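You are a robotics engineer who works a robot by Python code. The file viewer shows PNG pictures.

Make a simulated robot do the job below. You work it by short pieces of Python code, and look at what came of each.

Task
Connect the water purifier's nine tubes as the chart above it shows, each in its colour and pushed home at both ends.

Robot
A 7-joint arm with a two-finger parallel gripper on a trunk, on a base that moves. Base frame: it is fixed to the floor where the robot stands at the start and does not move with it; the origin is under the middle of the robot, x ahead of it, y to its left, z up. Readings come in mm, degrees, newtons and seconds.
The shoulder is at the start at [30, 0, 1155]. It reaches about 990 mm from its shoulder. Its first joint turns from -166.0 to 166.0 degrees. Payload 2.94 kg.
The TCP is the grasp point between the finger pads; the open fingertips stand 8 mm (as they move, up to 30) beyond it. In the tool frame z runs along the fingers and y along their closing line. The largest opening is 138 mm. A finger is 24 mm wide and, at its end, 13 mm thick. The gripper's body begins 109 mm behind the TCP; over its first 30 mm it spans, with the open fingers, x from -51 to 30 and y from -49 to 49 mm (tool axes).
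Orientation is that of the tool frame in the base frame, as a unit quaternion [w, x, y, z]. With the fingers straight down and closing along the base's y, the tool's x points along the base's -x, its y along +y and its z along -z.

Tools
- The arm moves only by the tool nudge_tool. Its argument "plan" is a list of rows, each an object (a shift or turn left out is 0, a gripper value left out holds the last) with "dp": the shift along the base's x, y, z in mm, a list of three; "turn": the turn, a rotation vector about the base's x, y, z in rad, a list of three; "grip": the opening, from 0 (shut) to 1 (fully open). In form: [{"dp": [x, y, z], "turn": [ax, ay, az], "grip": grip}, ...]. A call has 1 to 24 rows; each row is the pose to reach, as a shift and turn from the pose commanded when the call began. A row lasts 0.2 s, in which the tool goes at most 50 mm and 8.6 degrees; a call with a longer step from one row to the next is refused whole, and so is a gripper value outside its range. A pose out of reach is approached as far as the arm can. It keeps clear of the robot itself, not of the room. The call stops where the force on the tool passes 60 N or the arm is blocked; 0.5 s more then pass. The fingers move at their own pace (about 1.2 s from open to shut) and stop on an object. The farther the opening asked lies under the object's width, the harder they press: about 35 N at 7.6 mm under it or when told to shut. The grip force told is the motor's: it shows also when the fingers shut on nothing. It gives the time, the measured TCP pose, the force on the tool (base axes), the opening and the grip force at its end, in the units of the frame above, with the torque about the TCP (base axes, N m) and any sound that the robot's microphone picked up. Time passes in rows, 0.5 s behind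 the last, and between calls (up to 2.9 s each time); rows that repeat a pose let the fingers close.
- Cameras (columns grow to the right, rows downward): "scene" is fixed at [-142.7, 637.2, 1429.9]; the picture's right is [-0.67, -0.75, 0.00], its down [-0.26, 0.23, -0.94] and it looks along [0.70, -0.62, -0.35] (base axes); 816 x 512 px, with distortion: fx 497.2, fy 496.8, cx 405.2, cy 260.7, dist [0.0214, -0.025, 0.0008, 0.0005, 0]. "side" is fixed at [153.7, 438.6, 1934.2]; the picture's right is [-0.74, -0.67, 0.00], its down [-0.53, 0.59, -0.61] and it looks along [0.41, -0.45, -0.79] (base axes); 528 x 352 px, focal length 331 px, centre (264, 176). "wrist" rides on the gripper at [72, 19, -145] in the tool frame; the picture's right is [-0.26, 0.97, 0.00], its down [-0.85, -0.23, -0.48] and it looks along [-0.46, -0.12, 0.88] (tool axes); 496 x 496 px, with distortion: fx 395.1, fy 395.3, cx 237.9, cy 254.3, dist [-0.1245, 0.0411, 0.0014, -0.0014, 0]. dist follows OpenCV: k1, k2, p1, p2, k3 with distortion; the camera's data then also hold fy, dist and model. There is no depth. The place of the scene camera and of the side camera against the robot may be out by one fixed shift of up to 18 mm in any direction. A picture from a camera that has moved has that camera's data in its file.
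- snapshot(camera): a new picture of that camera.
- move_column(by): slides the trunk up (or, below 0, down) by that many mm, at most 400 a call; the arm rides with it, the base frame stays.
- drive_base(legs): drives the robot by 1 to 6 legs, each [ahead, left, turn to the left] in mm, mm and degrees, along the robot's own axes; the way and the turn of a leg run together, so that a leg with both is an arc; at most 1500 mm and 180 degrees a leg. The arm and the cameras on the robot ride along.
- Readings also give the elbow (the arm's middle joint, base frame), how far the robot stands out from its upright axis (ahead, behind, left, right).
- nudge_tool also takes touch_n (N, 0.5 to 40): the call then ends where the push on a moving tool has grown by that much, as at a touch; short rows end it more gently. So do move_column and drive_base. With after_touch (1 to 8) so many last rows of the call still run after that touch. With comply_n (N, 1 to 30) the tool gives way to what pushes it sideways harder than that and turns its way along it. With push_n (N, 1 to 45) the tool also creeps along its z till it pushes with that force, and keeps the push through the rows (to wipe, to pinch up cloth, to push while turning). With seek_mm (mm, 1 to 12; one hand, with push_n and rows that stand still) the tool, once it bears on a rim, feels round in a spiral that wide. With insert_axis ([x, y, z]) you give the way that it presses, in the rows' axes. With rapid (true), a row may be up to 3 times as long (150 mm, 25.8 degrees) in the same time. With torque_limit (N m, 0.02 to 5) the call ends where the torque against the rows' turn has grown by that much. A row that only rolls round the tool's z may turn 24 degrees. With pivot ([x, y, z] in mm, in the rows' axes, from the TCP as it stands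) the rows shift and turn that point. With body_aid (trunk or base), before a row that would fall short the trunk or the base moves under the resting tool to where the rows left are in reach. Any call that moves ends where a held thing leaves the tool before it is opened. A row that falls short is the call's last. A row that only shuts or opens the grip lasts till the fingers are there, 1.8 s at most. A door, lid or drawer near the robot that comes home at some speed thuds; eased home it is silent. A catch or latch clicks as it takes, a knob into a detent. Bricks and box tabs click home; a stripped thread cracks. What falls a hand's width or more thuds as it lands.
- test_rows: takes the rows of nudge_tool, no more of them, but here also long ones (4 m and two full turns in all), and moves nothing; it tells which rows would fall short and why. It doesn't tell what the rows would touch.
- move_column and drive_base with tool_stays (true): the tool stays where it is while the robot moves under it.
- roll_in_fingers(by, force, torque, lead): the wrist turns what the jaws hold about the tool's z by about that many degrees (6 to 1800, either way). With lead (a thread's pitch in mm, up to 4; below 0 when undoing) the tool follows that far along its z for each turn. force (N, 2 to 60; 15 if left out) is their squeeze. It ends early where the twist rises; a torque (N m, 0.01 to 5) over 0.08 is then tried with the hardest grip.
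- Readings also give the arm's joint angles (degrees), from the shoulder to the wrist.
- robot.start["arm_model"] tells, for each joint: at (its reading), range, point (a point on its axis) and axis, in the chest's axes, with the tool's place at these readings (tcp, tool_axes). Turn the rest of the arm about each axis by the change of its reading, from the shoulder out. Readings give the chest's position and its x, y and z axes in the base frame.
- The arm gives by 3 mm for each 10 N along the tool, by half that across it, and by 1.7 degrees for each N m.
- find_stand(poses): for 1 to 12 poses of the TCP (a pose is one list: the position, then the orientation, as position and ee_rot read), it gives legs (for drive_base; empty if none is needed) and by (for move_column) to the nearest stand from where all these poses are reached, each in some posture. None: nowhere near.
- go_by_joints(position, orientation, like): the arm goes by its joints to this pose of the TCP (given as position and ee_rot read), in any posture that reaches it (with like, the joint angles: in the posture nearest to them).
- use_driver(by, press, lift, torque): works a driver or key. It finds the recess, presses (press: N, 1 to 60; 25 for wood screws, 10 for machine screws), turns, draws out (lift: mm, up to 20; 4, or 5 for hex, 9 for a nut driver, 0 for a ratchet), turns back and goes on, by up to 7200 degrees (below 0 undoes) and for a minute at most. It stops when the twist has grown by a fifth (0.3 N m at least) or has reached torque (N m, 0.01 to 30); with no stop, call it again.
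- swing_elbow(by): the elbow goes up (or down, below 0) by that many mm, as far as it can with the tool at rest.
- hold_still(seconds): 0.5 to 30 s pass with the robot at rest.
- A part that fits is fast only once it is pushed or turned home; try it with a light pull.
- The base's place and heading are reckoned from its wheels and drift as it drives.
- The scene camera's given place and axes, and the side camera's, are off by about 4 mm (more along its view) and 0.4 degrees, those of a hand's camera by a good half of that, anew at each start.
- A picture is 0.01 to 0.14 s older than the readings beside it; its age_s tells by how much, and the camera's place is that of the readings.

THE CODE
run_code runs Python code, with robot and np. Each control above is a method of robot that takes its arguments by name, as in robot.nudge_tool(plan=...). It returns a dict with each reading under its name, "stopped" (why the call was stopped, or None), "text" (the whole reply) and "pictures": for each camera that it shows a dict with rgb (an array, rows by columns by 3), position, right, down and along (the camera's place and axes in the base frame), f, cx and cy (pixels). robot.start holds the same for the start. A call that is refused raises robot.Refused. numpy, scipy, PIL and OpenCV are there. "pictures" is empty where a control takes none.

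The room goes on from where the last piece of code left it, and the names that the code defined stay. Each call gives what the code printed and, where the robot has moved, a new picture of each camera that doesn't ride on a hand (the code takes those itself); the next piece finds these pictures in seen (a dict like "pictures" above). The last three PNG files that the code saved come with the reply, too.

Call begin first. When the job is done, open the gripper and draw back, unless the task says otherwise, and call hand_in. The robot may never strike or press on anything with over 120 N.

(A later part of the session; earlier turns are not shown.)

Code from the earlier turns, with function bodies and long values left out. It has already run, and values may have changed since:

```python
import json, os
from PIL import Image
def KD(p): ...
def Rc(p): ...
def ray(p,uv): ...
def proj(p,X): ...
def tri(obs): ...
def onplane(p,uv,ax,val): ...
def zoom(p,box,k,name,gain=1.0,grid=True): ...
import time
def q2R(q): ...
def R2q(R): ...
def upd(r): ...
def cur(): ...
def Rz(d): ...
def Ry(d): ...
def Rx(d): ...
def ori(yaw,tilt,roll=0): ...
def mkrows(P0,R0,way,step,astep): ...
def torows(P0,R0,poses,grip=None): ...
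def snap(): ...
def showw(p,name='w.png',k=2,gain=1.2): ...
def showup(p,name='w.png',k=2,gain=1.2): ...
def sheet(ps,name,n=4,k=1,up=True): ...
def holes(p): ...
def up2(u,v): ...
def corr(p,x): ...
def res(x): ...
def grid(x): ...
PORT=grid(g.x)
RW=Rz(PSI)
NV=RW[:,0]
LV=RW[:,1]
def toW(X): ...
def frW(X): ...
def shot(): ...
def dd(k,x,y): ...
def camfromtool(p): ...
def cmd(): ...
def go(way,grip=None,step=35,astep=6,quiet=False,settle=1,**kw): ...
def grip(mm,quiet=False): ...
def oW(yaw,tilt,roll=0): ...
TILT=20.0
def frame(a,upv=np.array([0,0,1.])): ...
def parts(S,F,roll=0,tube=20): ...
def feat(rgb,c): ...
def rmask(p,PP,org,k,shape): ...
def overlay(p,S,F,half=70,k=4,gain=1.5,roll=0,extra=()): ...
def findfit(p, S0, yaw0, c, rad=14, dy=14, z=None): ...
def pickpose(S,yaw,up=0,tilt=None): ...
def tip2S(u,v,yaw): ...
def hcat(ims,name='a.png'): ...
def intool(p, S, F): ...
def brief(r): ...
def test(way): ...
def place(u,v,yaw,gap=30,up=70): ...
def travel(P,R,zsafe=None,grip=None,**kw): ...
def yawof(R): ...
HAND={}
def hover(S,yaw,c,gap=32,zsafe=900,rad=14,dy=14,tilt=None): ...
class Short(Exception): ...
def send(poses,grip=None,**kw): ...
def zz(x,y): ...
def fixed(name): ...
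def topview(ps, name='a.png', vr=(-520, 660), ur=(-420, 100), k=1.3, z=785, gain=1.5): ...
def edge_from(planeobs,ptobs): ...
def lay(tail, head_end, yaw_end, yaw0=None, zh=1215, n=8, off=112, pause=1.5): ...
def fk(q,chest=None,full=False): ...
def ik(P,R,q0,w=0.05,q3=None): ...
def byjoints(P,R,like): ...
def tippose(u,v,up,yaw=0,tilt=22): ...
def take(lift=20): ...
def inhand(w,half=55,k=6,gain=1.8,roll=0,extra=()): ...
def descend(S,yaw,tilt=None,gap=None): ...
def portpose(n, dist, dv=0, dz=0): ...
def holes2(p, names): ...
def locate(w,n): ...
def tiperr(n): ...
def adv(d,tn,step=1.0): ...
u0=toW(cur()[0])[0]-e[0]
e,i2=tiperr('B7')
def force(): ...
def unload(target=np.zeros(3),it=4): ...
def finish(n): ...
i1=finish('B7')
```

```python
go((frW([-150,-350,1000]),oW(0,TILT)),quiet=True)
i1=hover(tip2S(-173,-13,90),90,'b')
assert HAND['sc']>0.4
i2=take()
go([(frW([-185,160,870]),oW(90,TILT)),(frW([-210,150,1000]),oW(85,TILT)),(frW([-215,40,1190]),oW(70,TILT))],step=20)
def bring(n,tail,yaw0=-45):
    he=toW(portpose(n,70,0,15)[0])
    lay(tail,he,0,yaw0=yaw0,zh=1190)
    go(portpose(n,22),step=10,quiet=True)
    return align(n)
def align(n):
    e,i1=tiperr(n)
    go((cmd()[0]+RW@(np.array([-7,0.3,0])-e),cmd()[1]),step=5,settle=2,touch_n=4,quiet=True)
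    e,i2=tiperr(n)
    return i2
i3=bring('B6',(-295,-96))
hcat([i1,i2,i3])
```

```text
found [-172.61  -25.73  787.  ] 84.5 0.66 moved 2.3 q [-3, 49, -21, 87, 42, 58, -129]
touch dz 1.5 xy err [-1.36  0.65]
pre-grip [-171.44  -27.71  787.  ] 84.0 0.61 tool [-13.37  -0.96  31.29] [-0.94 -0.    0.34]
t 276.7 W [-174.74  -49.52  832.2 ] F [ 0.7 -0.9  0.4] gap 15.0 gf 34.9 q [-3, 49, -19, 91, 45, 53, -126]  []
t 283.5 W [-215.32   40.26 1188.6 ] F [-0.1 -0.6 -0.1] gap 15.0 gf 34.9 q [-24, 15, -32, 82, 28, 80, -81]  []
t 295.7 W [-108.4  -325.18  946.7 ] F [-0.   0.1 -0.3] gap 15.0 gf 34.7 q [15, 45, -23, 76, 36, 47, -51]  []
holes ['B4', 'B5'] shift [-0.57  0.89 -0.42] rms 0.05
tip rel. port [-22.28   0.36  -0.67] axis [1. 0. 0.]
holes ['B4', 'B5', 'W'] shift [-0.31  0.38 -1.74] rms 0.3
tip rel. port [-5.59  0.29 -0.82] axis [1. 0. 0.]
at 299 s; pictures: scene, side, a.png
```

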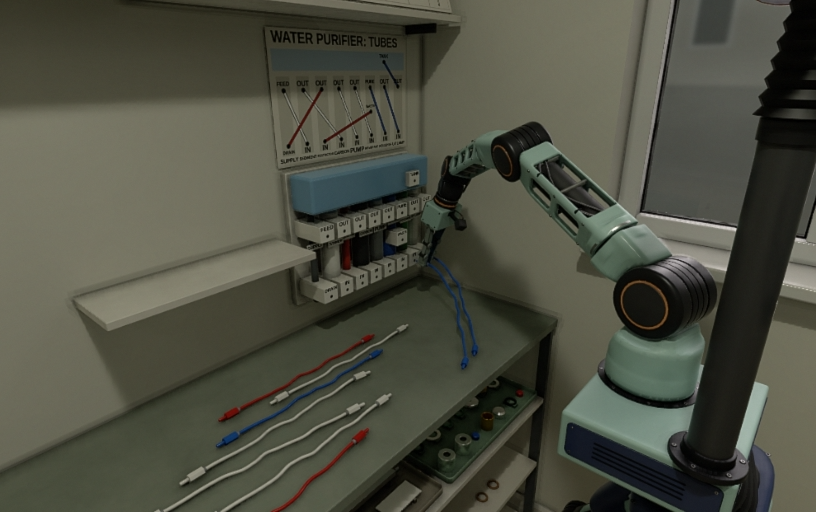

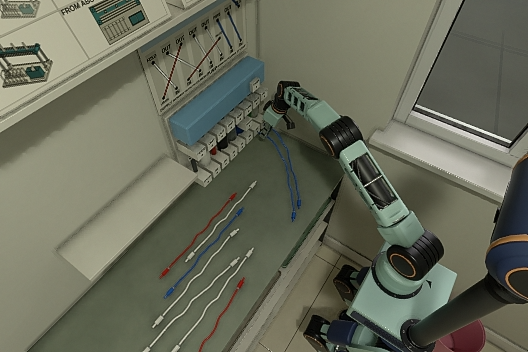

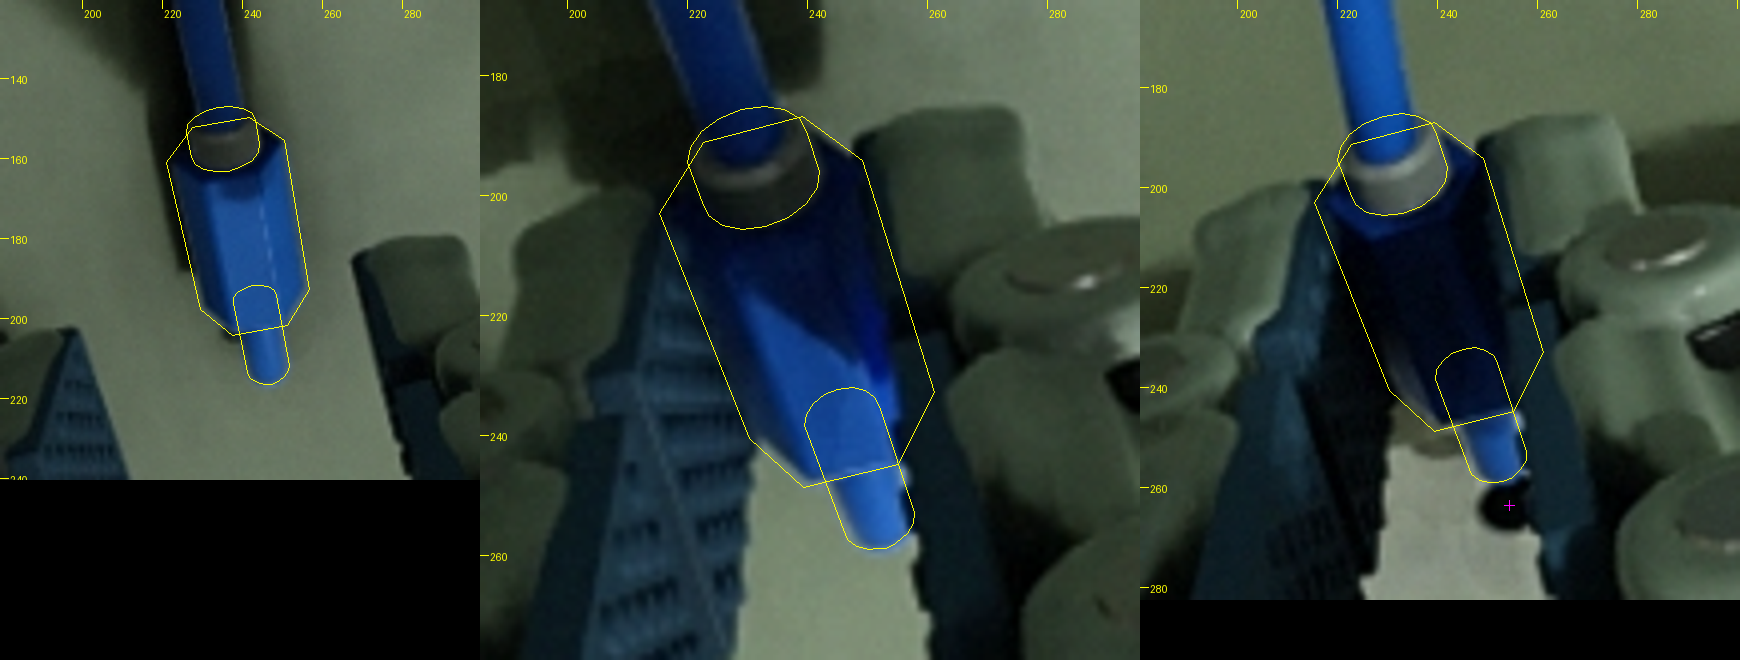

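```python
DONE={'B7':'b'}
def push(n):
    e=HAND['e']; u0=toW(cur()[0])[0]-e[0]; snap_=False; log=[]
    corr0=np.array([0,0.3-e[1],0.1-e[2]])*0.7
    go((cmd()[0]+RW@corr0,cmd()[1]),quiet=True)
    for i in range(24):
        r=adv(2.5 if i<6 else 1.8,10); d=toW(cur()[0])[0]-u0; F=np.array(r['force'])@RW
        if 'heard' in r: snap_=snap_ or 'snap' in r['heard']
        log.append('%.1f:%.0f,%.0f,%.0f%s'%(d,*F,'*'+r['heard'] if 'heard' in r else ''))
        if d<4 and F[0]<-6.5:
            print(' '.join(log)); adv(-8,20); raise Short('on the rim')
        if snap_ and F[0]<-13: break
        if F[0]<-24: break
        lat=np.array([0,F[1]+0.12*F[0],F[2]]); 
        if d>1.5 and np.abs(lat).max()>2.2: go((cmd()[0]+RW@np.clip(lat*0.15,-0.6,0.6),cmd()[1]),quiet=True,settle=0)
    print(' '.join(log))
    if not snap_: raise Short('no snap')
    DONE[n]=HAND['c']
    return finish(n)
i1=push('B6')
go((frW([-150,-300,1000]),oW(0,TILT)),quiet=True)
i2=hover(tip2S(-97.5,-180,-90),-90,'w',gap=29)
hcat([i1,i2,zoom(HAND['w'],(0,0,496,496),1,None,1.3)])
```

```text
-4.8:-1,-0,0 -0.0:1,-0,-1 1.2:-0,0,-1 4.3:-1,1,-1 5.5:-3,0,-2 8.0:-2,1,-1 10.4:-5,1,-0 9.7:-7,1,-1 10.4:-9,2,-2 12.1:-11,3,1 12.3:-12,2,1 16.5:-9,3,-0*snap 16.7:-13,3,-0
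unloaded [ 1.52 -2.24 -0.9 ] pull [ 6.12 -1.53 -0.68] moved -1.2
F [-0.95  1.97  0.96]
t 321.9 W [ -82.08 -325.08  989.2 ] F [-0.2  0.9  0.1] gap 29.4 gf 0.0 q [13, 47, -25, 66, 35, 55, -46]  []
holes ['B4'] shift [-0.68 -0.17 -0.79] rms 0.05
found [ -97.58 -161.68  787.  ] -88.5 0.63 moved 3.3 q [-26, 68, -54, 70, 34, 58, 69]
at 328 s; pictures: scene, side, a.png
```

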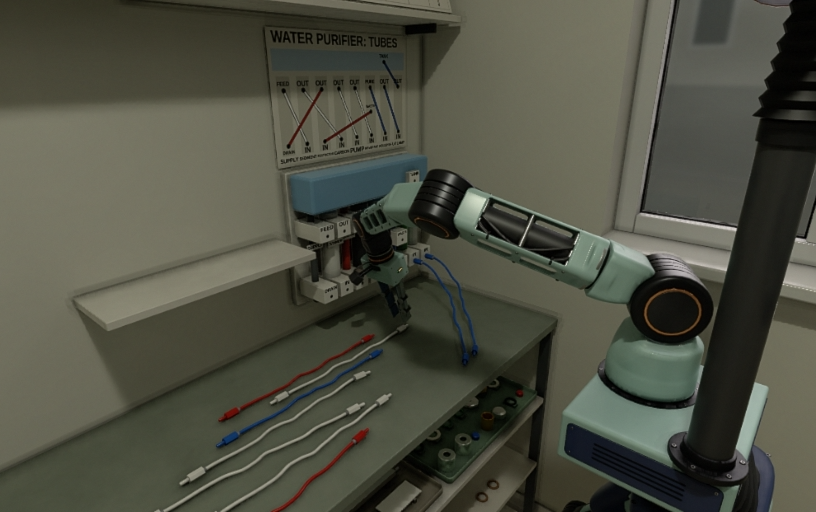

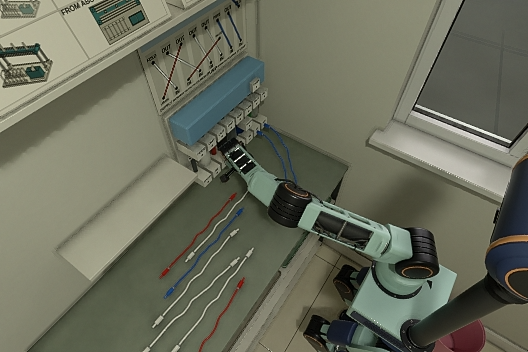

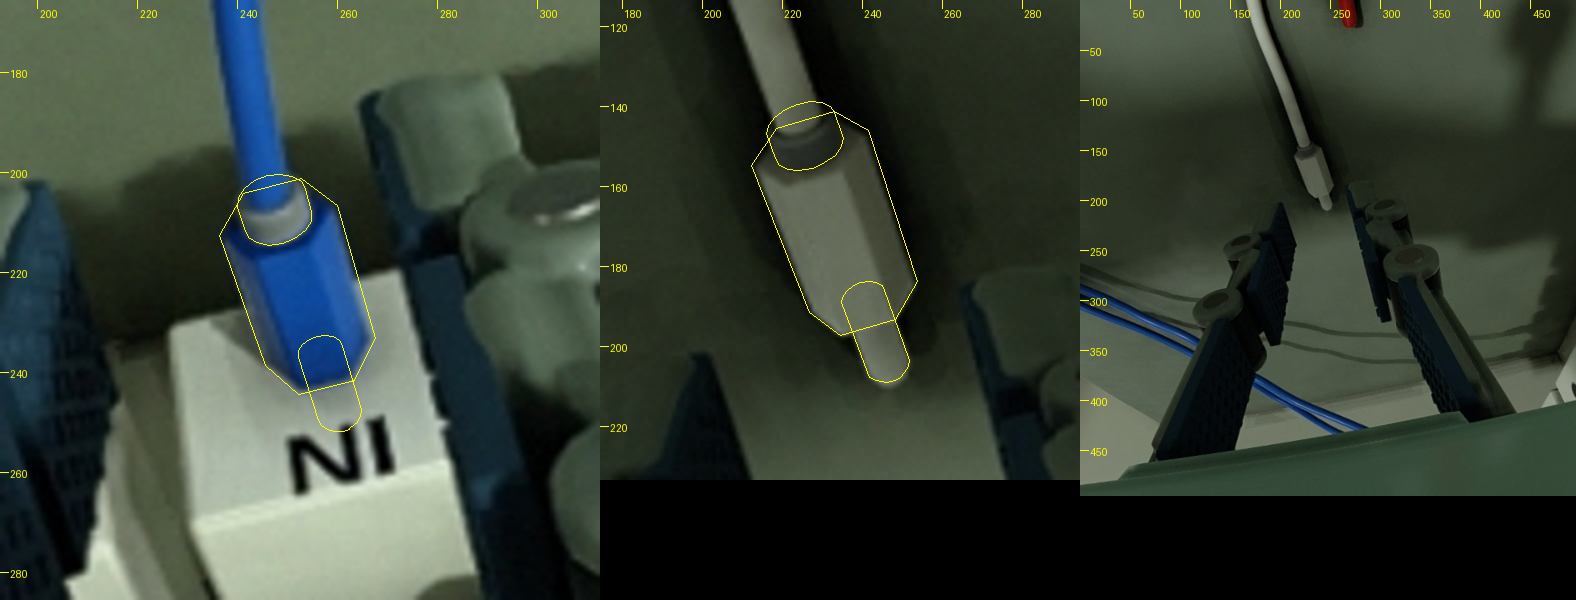

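```python
i2=take()
go([(frW([-105,-140,950]),oW(-89,TILT)),(frW([-118,-110,1100]),oW(-89,TILT)),(frW([-150,-50,1195]),oW(-85,TILT))],step=20)
i3=bring('B5',(-295,-42))
hcat([i2,i3,topview([fixed('scene')],None,vr=(-520,300),k=1.0)])
```

```text
touch dz 2.1 xy err [0.65 0.07]
pre-grip [ -97.35 -162.91  787.  ] -89.5 0.54 tool [-16.62  -0.57  32.08] [-0.94 -0.02  0.34]
t 332.1 W [ -97.1  -137.22  831.8 ] F [-0.8  1.2  0.3] gap 15.3 gf 34.7 q [-26, 69, -52, 70, 34, 56, 69]  []
t 336.6 W [-150.1   -50.81 1194.9 ] F [-0.   1.3 -0.1] gap 15.3 gf 34.7 q [-36, 43, -65, 54, 20, 94, 70]  []
t 346.7 W [-112.32 -269.96  945.5 ] F [-0.3  0.1 -0.3] gap 15.3 gf 34.7 q [5, 42, -28, 84, 40, 44, -51]  []
holes ['B3', 'B4', 'W'] shift [ 0.25  0.09 -1.59] rms 0.17
tip rel. port [-21.52   0.44  -1.5 ] axis [ 1. -0.  0.]
holes ['B3', 'B4', 'W'] shift [-0.9  -0.95 -1.02] rms 0.1
tip rel. port [-7.86 -0.48  0.96] axis [ 1. -0.  0.]
at 350 s; pictures: scene, side
```

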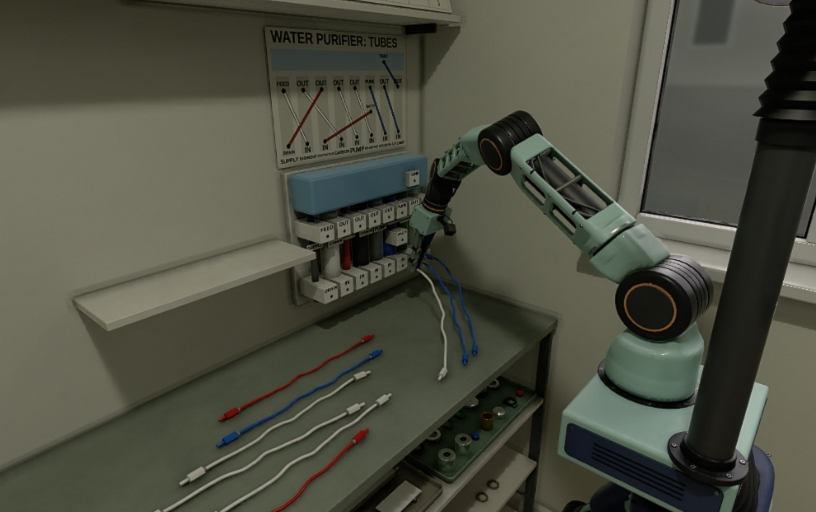

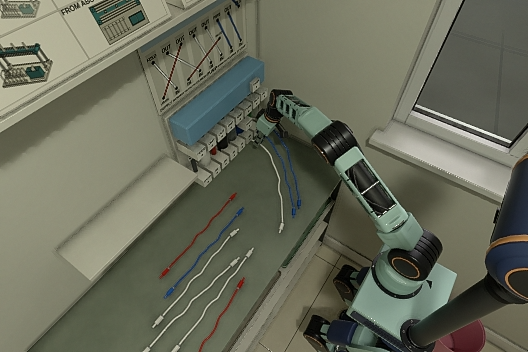

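```python
e,i3=tiperr('B5')
hcat([i2,i3,topview([fixed('scene')],None,vr=(-520,300),k=0.8)],'b.png')
```

```text
holes ['B3', 'B4', 'W'] shift [-0.9  -0.95 -1.02] rms 0.1
tip rel. port [-7.85 -0.48  0.96] axis [ 1. -0.  0.]
at 350 s; pictures: b.png
```

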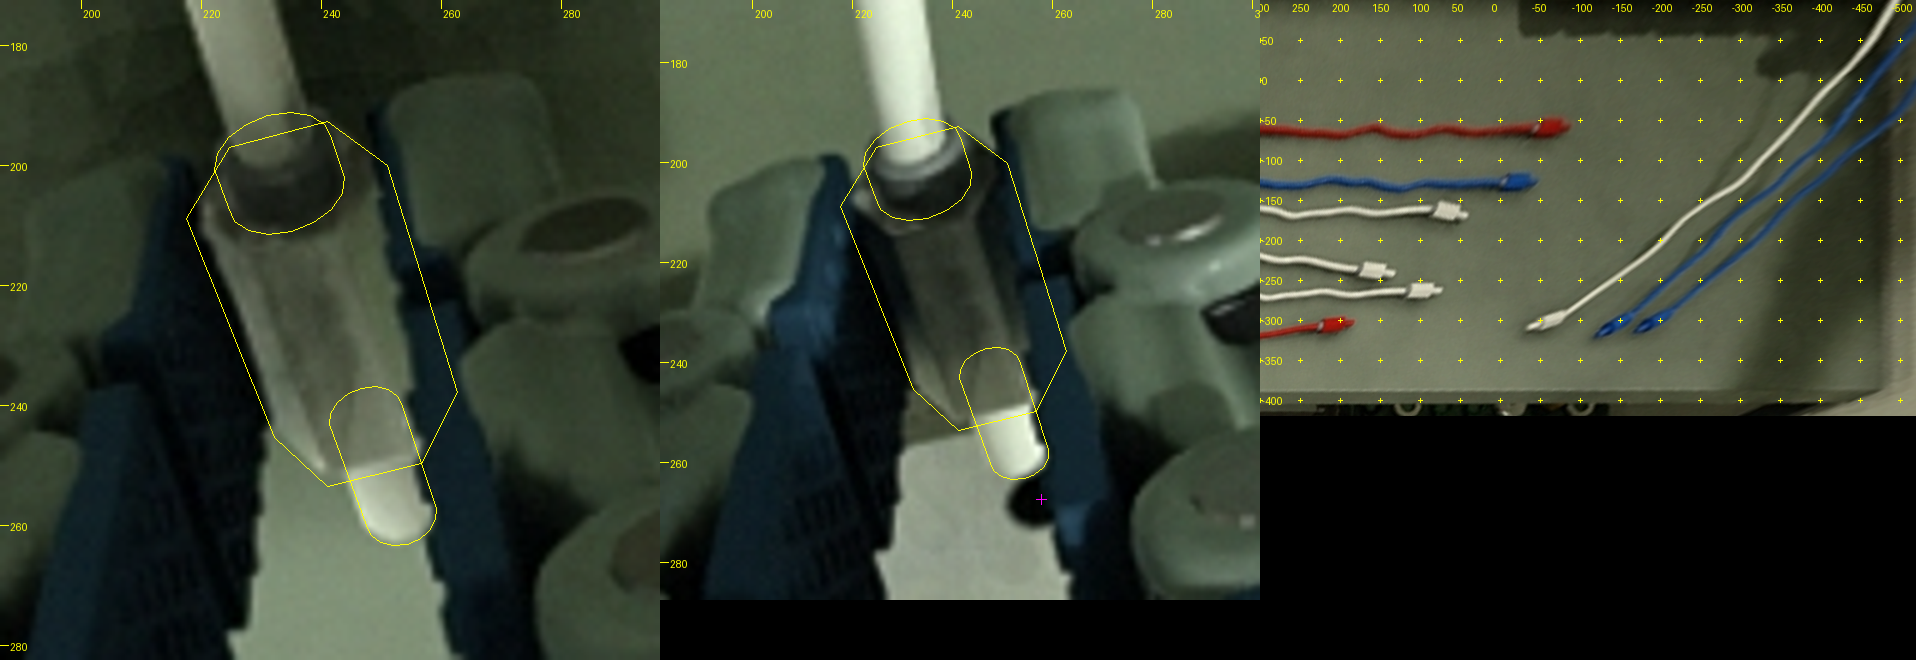

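```python
CNT=[0]
def out(ims):
    CNT[0]+=1; hcat(ims,'o%d.png'%CNT[0])
i1=push('B5')
go((frW([-150,-250,1000]),oW(0,TILT)),quiet=True)
i2=hover(tip2S(-266,75,-90),-90,'w',gap=29)
assert HAND['sc']>0.35
i3=take()
go([(frW([-272,100,950]),oW(-90,TILT)),(frW([-268,90,1080]),oW(-88,TILT)),(frW([-262,80,1195]),oW(-80,TILT))],step=20)
i4=bring('B4',(-295,20))
out([i1,i3,i4])
```

```text
-5.8:-0,0,0 -2.2:-0,-1,-1 -0.7:0,-1,0 2.5:-1,1,-1 3.9:-2,2,0 6.4:-5,1,0 8.7:-3,1,1 9.0:-4,1,0 10.9:-5,1,1 10.9:-9,2,0 11.3:-11,2,0 12.6:-13,3,1 15.8:-10,2,1*snap 15.9:-12,4,1 16.0:-17,4,1
unloaded [-1.03 -0.58 -2.23] pull [ 4.17 -1.39 -0.52] moved 0.6
F [ 0.16 -0.34 -0.02]
t 374.1 W [ -86.76 -270.26  988.  ] F [-0.5  0.9 -0.2] gap 29.7 gf 0.1 q [4, 43, -30, 75, 37, 51, -45]  []
holes ['B3', 'W'] shift [-0.39 -0.06  0.42] rms 0.05
found [-267.2    93.43  787.  ] -89.5 0.56 moved 3.6 q [-70, 62, -62, 99, 40, 58, 86]
touch dz 1.7 xy err [ 1.33 -0.68]
pre-grip [-267.15   93.64  787.  ] -89.5 0.53 tool [-12.63  -0.88  31.15] [-0.94 -0.    0.34]
t 385.0 W [-266.78  115.79  832.9 ] F [-0.1 -0.4 -0.6] gap 15.4 gf 34.7 q [-69, 64, -60, 98, 41, 56, 86]  []
t 389.1 W [-260.53   78.21 1195.5 ] F [-0.1 -0.5 -0.7] gap 15.4 gf 34.9 q [-73, 37, -82, 77, 17, 90, 76]  []
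t 398.6 W [-107.54 -216.84  946.1 ] F [ 0.7  0.3 -0.8] gap 15.4 gf 35.4 q [-3, 41, -33, 88, 43, 42, -48]  []
holes ['B2', 'B3'] shift [-0.11 -0.36 -0.24] rms 0.01
tip rel. port [-22.1   -0.86  -1.88] axis [ 1. -0.  0.]
holes ['B2', 'B3'] shift [ 0.    0.12 -0.2 ] rms 0.03
tip rel. port [-6.39  0.53  0.95] axis [ 1. -0.  0.]
at 402 s; pictures: scene, side, o1.png
```

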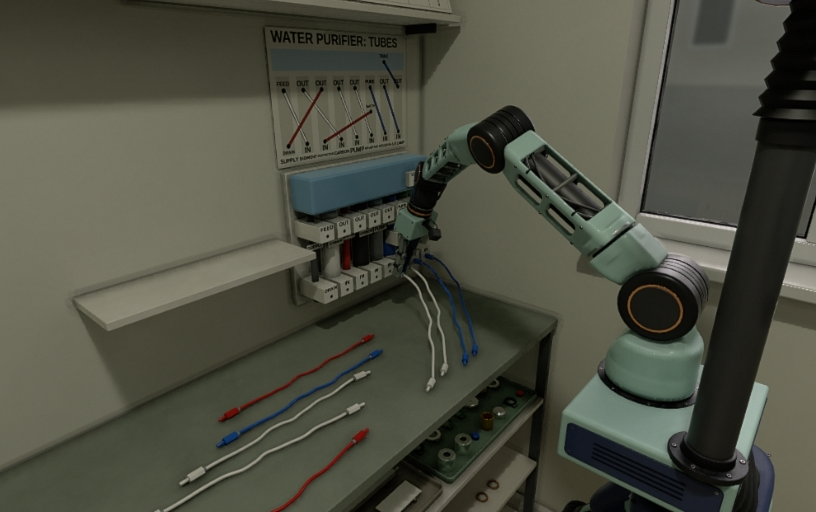

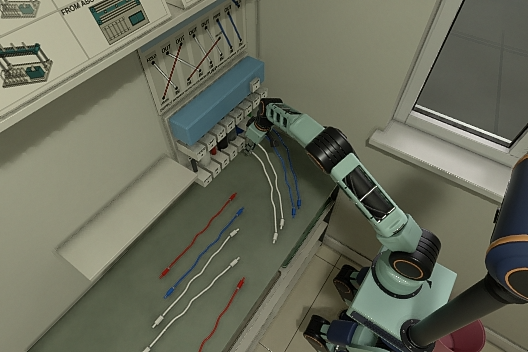

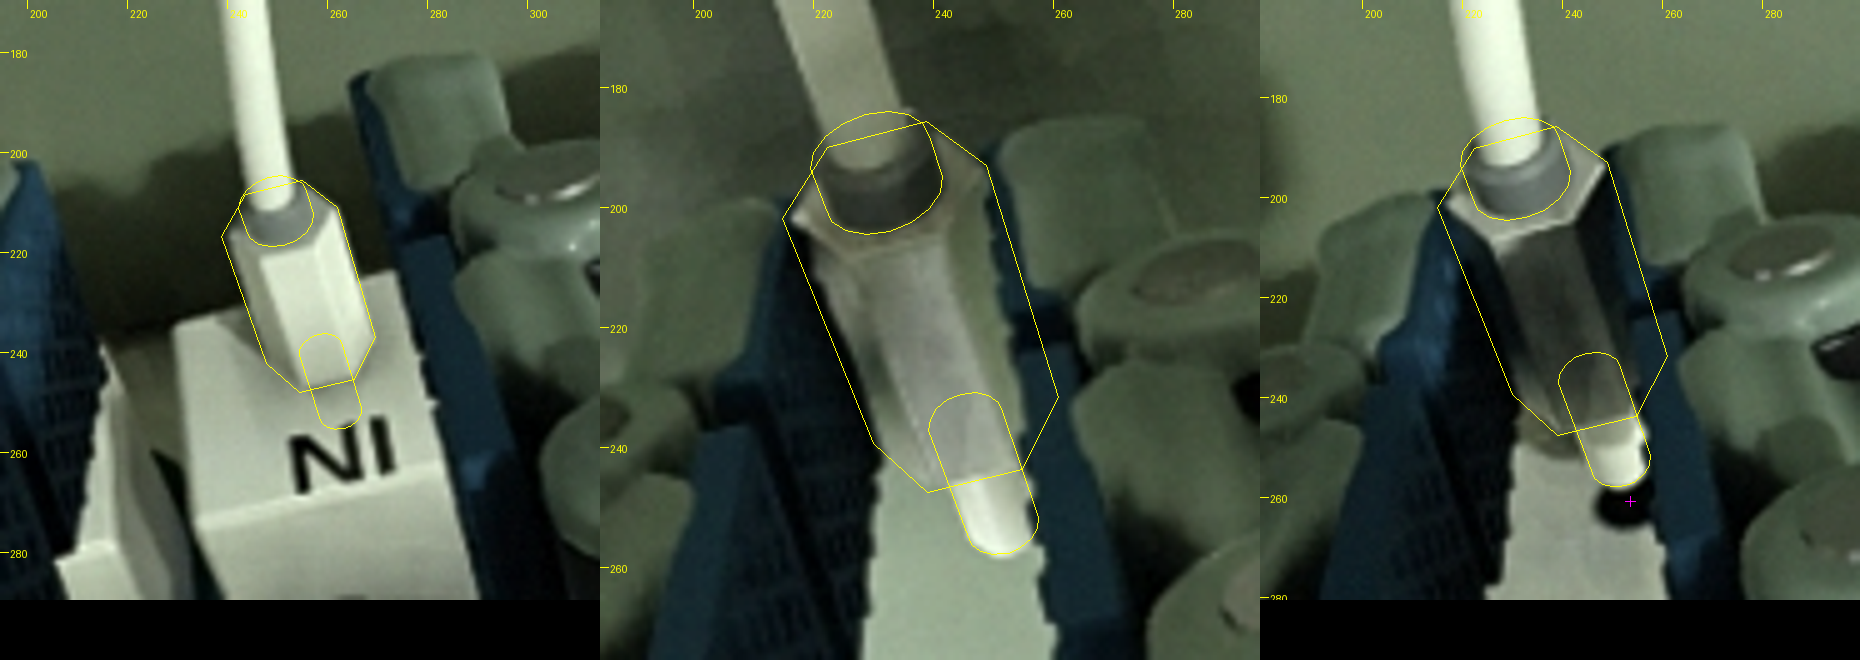

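```python
i1=push('B4')
go((frW([-150,-200,1000]),oW(0,TILT)),quiet=True)
i2=hover(tip2S(-245,135,-98),-98,'w',gap=32)
assert HAND['sc']>0.35
i3=take()
go([(frW([-243,150,950]),oW(-96,TILT)),(frW([-243,125,1080]),oW(-90,TILT)),(frW([-245,100,1195]),oW(-80,TILT))],step=20)
i4=bring('B3',(-290,85))
out([i1,i3,i4])
```

```text
-4.6:-1,0,-0 -1.5:-0,-0,-0 1.2:-0,-1,0 2.9:-0,0,1 4.5:-3,-0,0 7.7:-3,0,-0 9.2:-4,-0,0 10.0:-7,-0,1 10.6:-8,1,1 11.1:-11,2,1 11.6:-13,2,1 15.5:-10,2,1*snap 15.3:-11,2,2 15.5:-15,3,1
unloaded [-0.77  0.17 -0.63] pull [ 5.37 -0.9  -1.23] moved -0.0
F [ 0.4  -0.04  0.06]
t 425.4 W [ -81.8  -217.36  988.  ] F [-0.4  1.  -0.4] gap 29.7 gf 0.0 q [-4, 41, -35, 80, 39, 49, -42]  []
holes ['B2'] shift [ 0.23 -0.43  0.04] rms 0.02
found [-245.22  154.16  787.  ] -100.5 0.48 moved 4.9 q [-68, 70, -64, 83, 44, 71, 98]
touch dz 1.7 xy err [ 1.37 -0.55]
pre-grip [-244.65  152.3   787.  ] -100.5 0.55 tool [-16.05  -1.27  33.03] [-0.94 -0.    0.34]
t 436.4 W [-237.74  178.25  832.9 ] F [ 0.2  1.2 -0.2] gap 15.0 gf 34.7 q [-67, 72, -64, 81, 46, 71, 101]  []
t 440.9 W [-244.57  101.7  1195.5 ] F [-0.3  0.1 -0.1] gap 15.0 gf 35.0 q [-70, 41, -82, 71, 21, 94, 76]  []
t 450.2 W [-110.9  -159.57  947.2 ] F [ 0.  -0.1 -0.3] gap 15.0 gf 35.0 q [-11, 38, -34, 93, 42, 39, -43]  []
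holes ['B1', 'B2'] shift [ 0.04 -0.29  0.05] rms 0.03
tip rel. port [-22.12   0.58   0.73] axis [ 1.   -0.    0.01]
holes ['B1', 'B2', 'W'] shift [-0.45  0.68  0.15] rms 0.03
tip rel. port [-7.46  0.11 -1.04] axis [ 1.   -0.    0.01]
at 453 s; pictures: scene, side, o2.png
```

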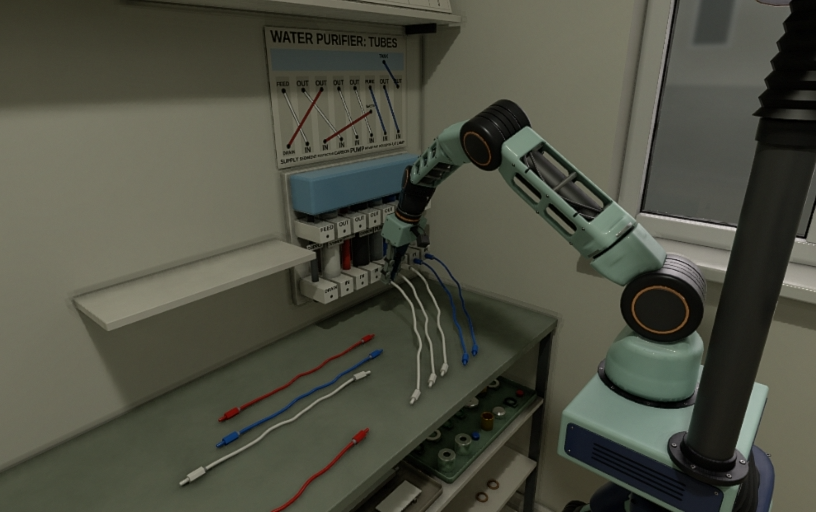

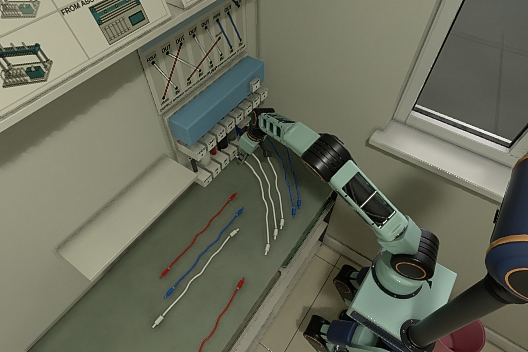

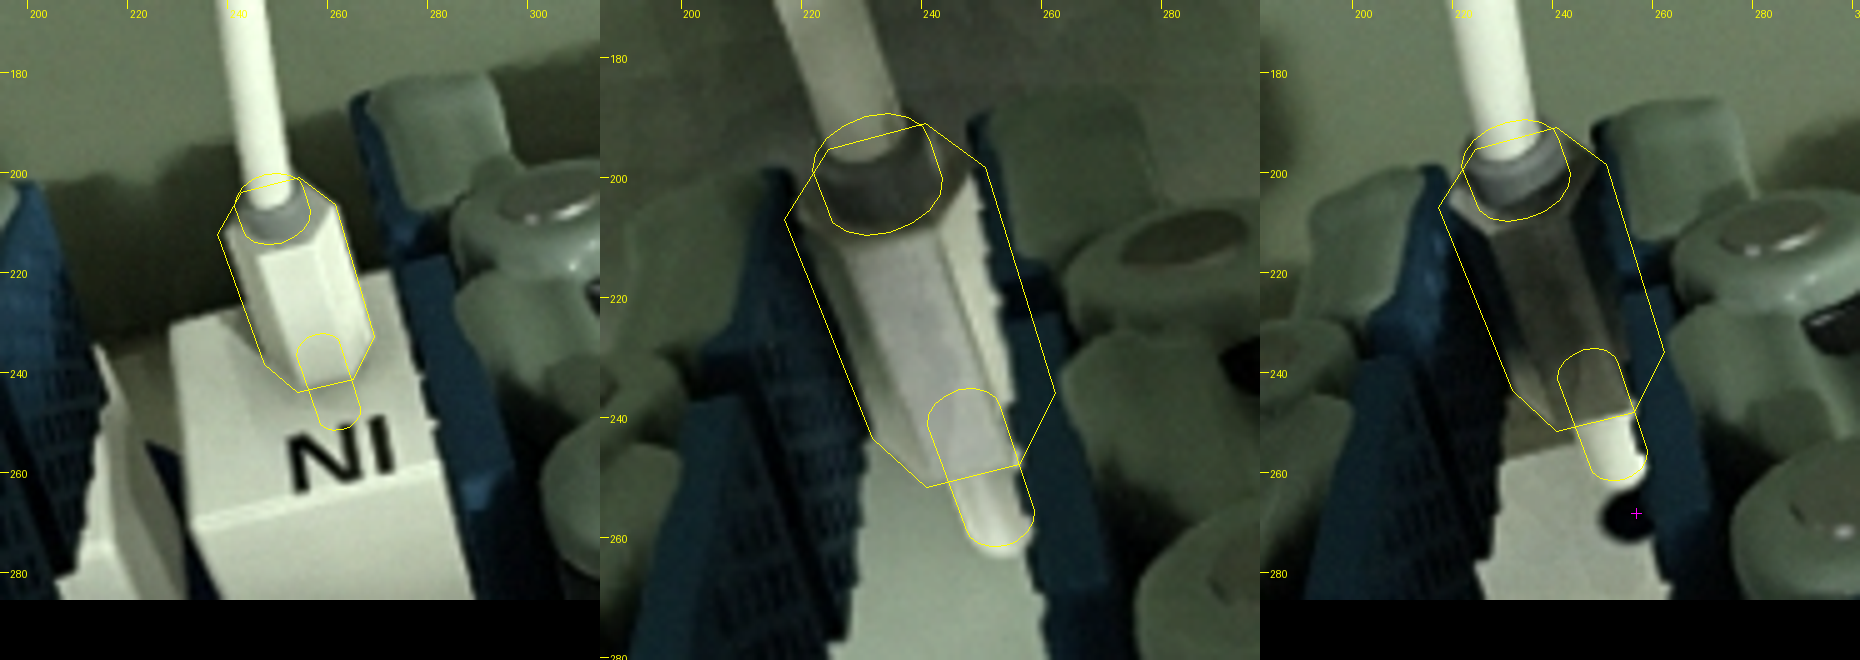

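```python
HAND['e'][2]+=0.6
i1=push('B3')
go((frW([-150,-150,1000]),oW(0,TILT)),quiet=True)
i2=hover(tip2S(-304,187,-82),-82,'r',gap=32)
assert HAND['sc']>0.35
i3=take()
go([(frW([-308,220,950]),oW(-82,TILT)),(frW([-300,200,1080]),oW(-80,TILT)),(frW([-280,150,1200]),oW(-70,TILT))],step=20)
go((frW([-200,-100,1200]),oW(0,TILT)),step=20)
i4=bring('B2',(-260,-382),yaw0=48)
out([i1,i3,i4]); topview([fixed('scene'),fixed('side')],'t%d.png'%CNT[0],vr=(-520,300),k=1.2)
```

```text
-4.6:-1,-0,-0 -1.6:0,-0,-1 2.4:-0,1,-0 3.2:-1,-0,-1 3.6:-2,-0,-1 6.7:-3,-1,-2 10.1:-3,-1,-1 9.7:-4,-1,-2 11.1:-6,0,-1 13.4:-10,-1,-1 13.9:-12,-0,-1 15.4:-9,-0,-1 16.7:-11,-0,1*snap 16.8:-16,-1,1
unloaded [-0.87 -0.13 -0.81] pull [ 4.84 -0.32 -0.05] moved -0.2
F [ 0.23 -0.1   0.24]
t 474.7 W [ -86.11 -161.99  988.9 ] F [-0.6  0.6 -1.2] gap 29.4 gf 0.1 q [-12, 39, -38, 85, 39, 47, -38]  []
holes ['B1'] shift [-0.13  0.32  0.01] rms 0.02
found [-308.87  201.93  787.  ] -84.5 0.67 moved 2.8 q [-83, 66, -65, 94, 43, 64, 90]
touch dz 1.4 xy err [ 1.17 -0.02]
pre-grip [-308.15  202.42  787.  ] -84.5 0.57 tool [-13.73   0.23  31.11] [-0.94  0.    0.34]
t 485.6 W [-309.7   226.23  832.8 ] F [-0.4  0.3 -0.3] gap 15.2 gf 34.5 q [-82, 68, -64, 94, 45, 63, 92]  []
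t 490.2 W [-279.05  150.4  1202.2 ] F [ 0.5 -0.2 -0.3] gap 15.2 gf 34.8 q [-81, 38, -84, 75, 19, 92, 73]  []
t 493.7 W [-199.77  -99.38 1201.5 ] F [ 0.1  0.4 -0.8] gap 15.2 gf 35.0 q [-47, 13, -66, 89, 19, 65, -21]  []
t 503.8 W [-108.35 -105.77  947.4 ] F [ 0.4  0.2 -0.3] gap 15.2 gf 34.7 q [-28, 44, -52, 95, 55, 45, -46]  []
holes ['B0', 'B1'] shift [0.41 0.79 0.33] rms 0.05
tip rel. port [-22.1    0.56  -0.53] axis [ 1. -0. -0.]
holes ['B0', 'B1'] shift [-0.06 -0.27 -0.47] rms 0.03
tip rel. port [-6.58  0.02  0.53] axis [ 1. -0.  0.]
at 507 s; pictures: scene, side, o3.png, t3.png
```

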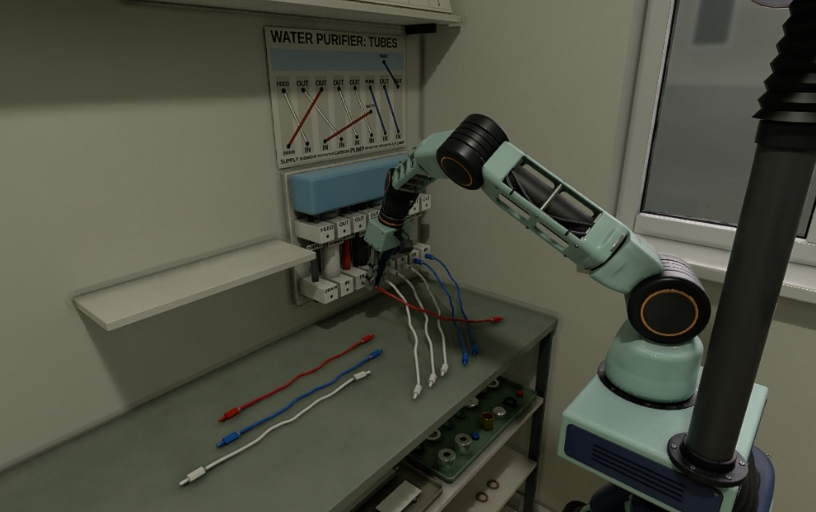

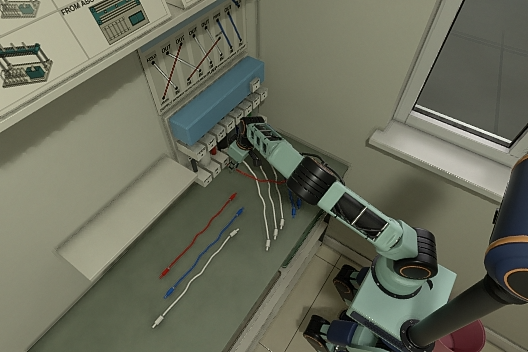

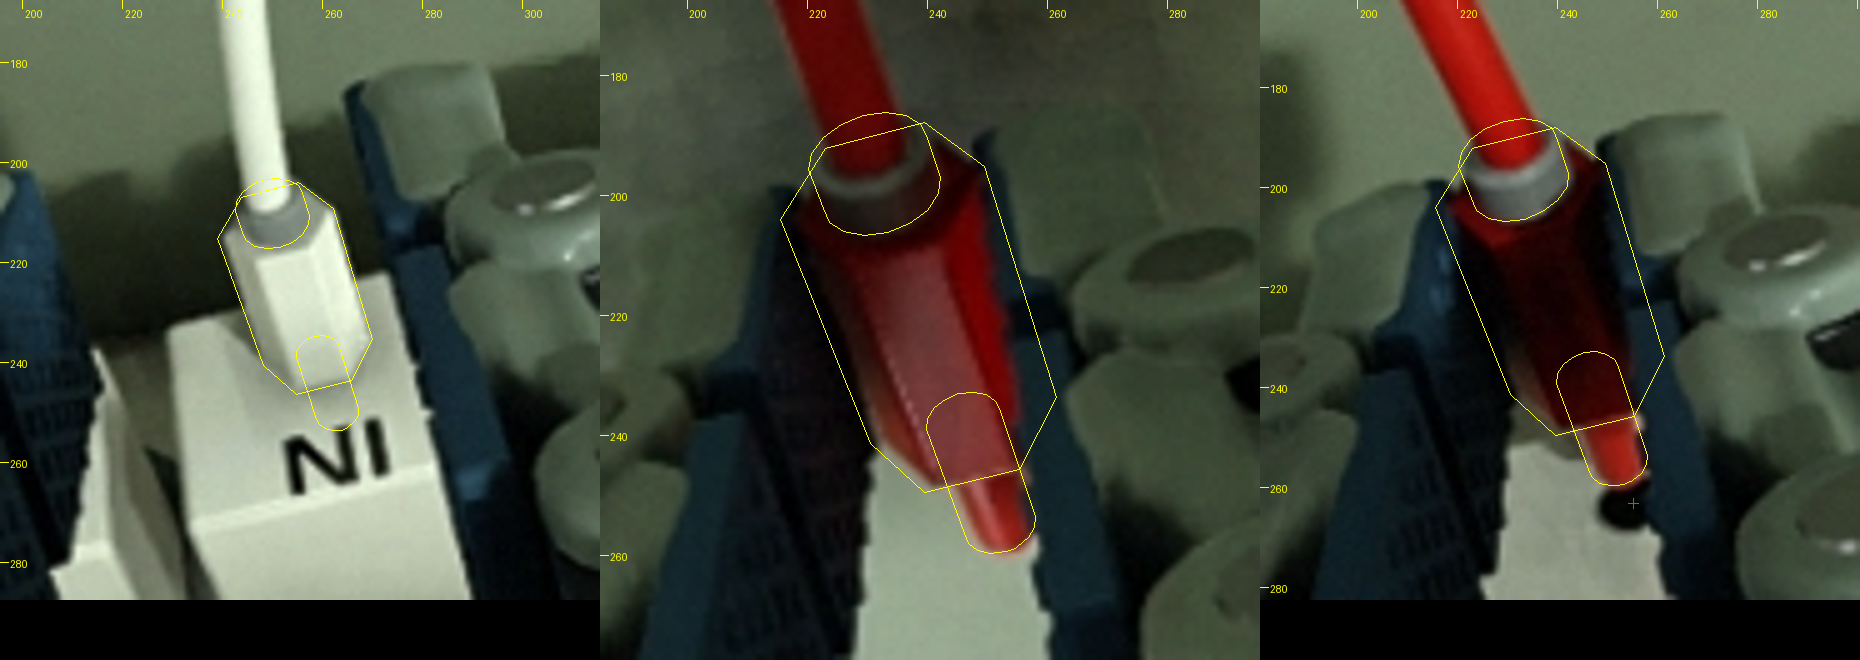

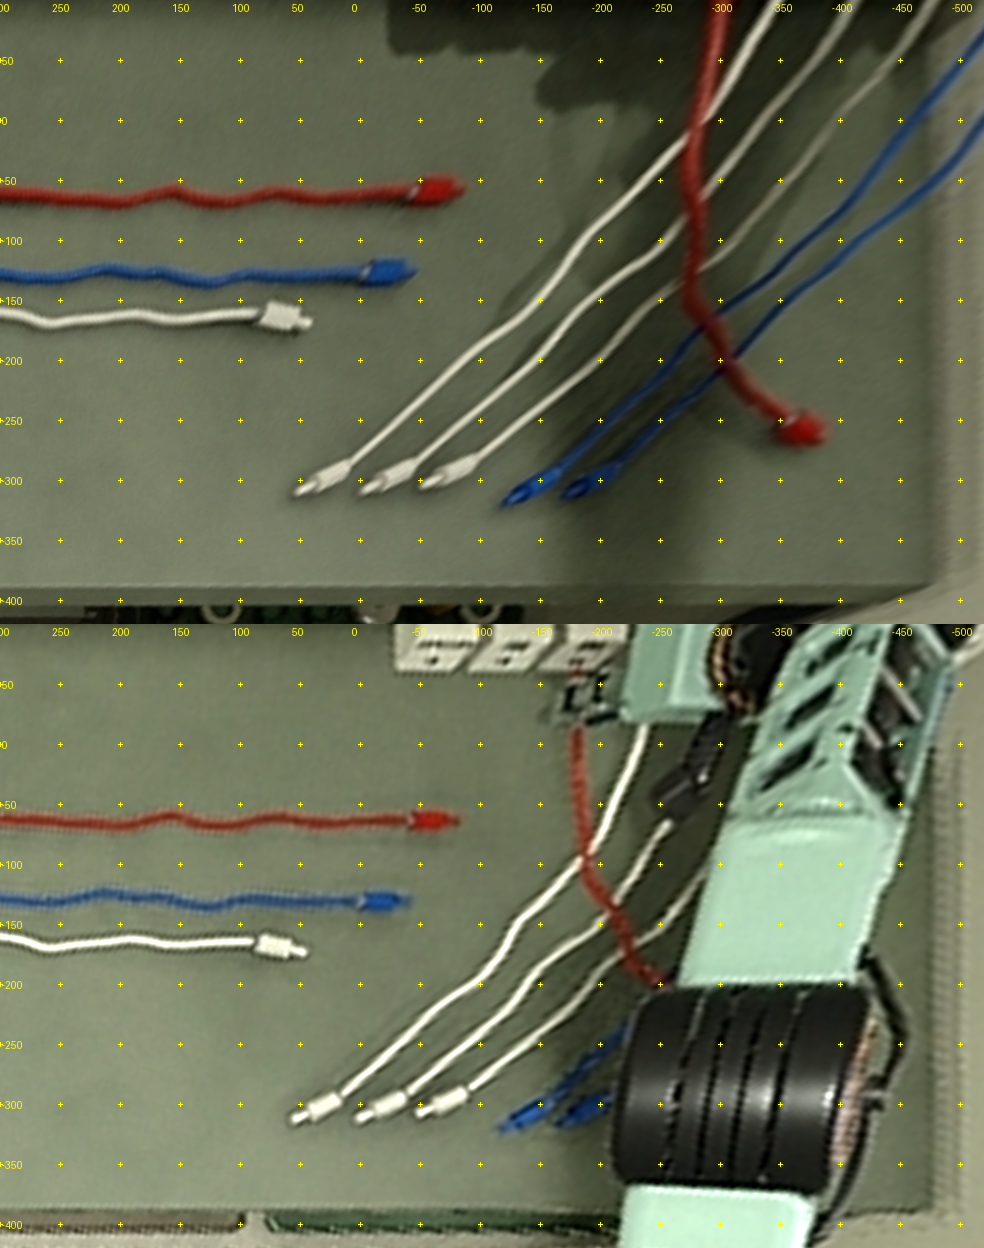

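```python
i1=push('B2')
go((frW([-170,-200,1000]),oW(0,TILT)),quiet=True)
go((frW([-215,-300,930]),oW(-30,5)))
wa=shot()
S=tip2S(-262,-388,-115)
i2=hover(S,-115,'r',gap=34,zsafe=930,dy=20)
wb=HAND['w']
out([i1,i2,zoom(wa,(0,0,496,496),1,None,1.5),zoom(wb,(0,0,496,496),1,None,1.5)])
```

```text
-4.9:-1,0,-0 -3.3:-0,-0,-0 -1.2:-0,0,0 0.9:-1,1,-1 4.7:-3,-1,-1 6.9:-3,-0,0 6.1:-5,-0,2 8.5:-7,0,1 8.9:-10,-0,2 9.4:-12,-0,2 13.4:-10,-0,1 13.8:-10,1,-1*snap 14.0:-14,1,2
unloaded [ 0.41 -0.73  0.69] pull [ 4.28  0.52 -0.38] moved -0.2
F [1.96 1.18 0.43]
t 529.8 W [ -84.02 -108.63  987.7 ] F [ 0.2  0.4 -0.7] gap 29.5 gf 0.0 q [-27, 44, -55, 87, 53, 52, -42]  []
holes ['B0', 'W'] shift [-0.59  1.28 -0.09] rms 0.05
t 533.0 W [-214.01 -301.08  929.4 ] F [ 0.2  0.3 -0.3] gap 29.5 gf 0.1 q [-10, 52, -60, 89, 50, 62, -31]  []
found [-266.96 -360.81  787.  ] -103.5 0.25 moved 17.7 q [-16, 76, -75, 86, 58, 64, 54]
at 537 s; pictures: scene, side
```

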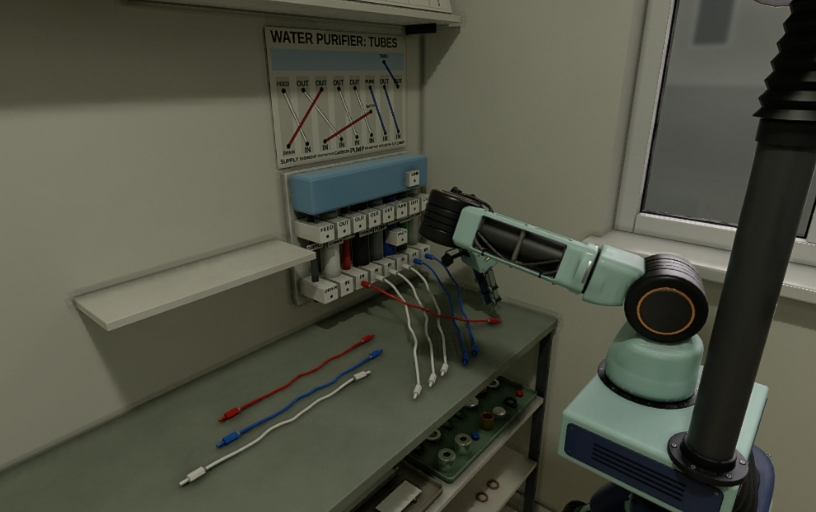

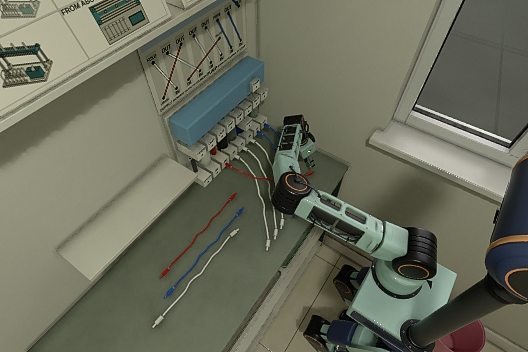

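```python
def out(ims):
    CNT[0]+=1; hcat(ims,'o%d.png'%CNT[0]); time.sleep(1.2)
out([i1,i2,zoom(wa,(0,0,496,496),1,None,1.5),zoom(wb,(0,0,496,496),1,None,1.5)])
```

```text
at 537 s; pictures: none, as the robot has not moved
```

```python
for f_ in sorted(os.listdir('.')): 
    if f_.endswith('.png'): print(f_,os.path.getsize(f_),Image.open(f_).size)
```

```text
a.png 857075 (2080, 660)
b.png 746273 (1916, 660)
o1.png 692127 (1860, 660)
o2.png 688065 (1860, 660)
o3.png 682654 (1860, 660)
o4.png 1041932 (2072, 600)
o5.png 1041932 (2072, 600)
t3.png 1131028 (984, 1248)
w.png 631318 (992, 992)
at 537 s; pictures: none, as the robot has not moved
```

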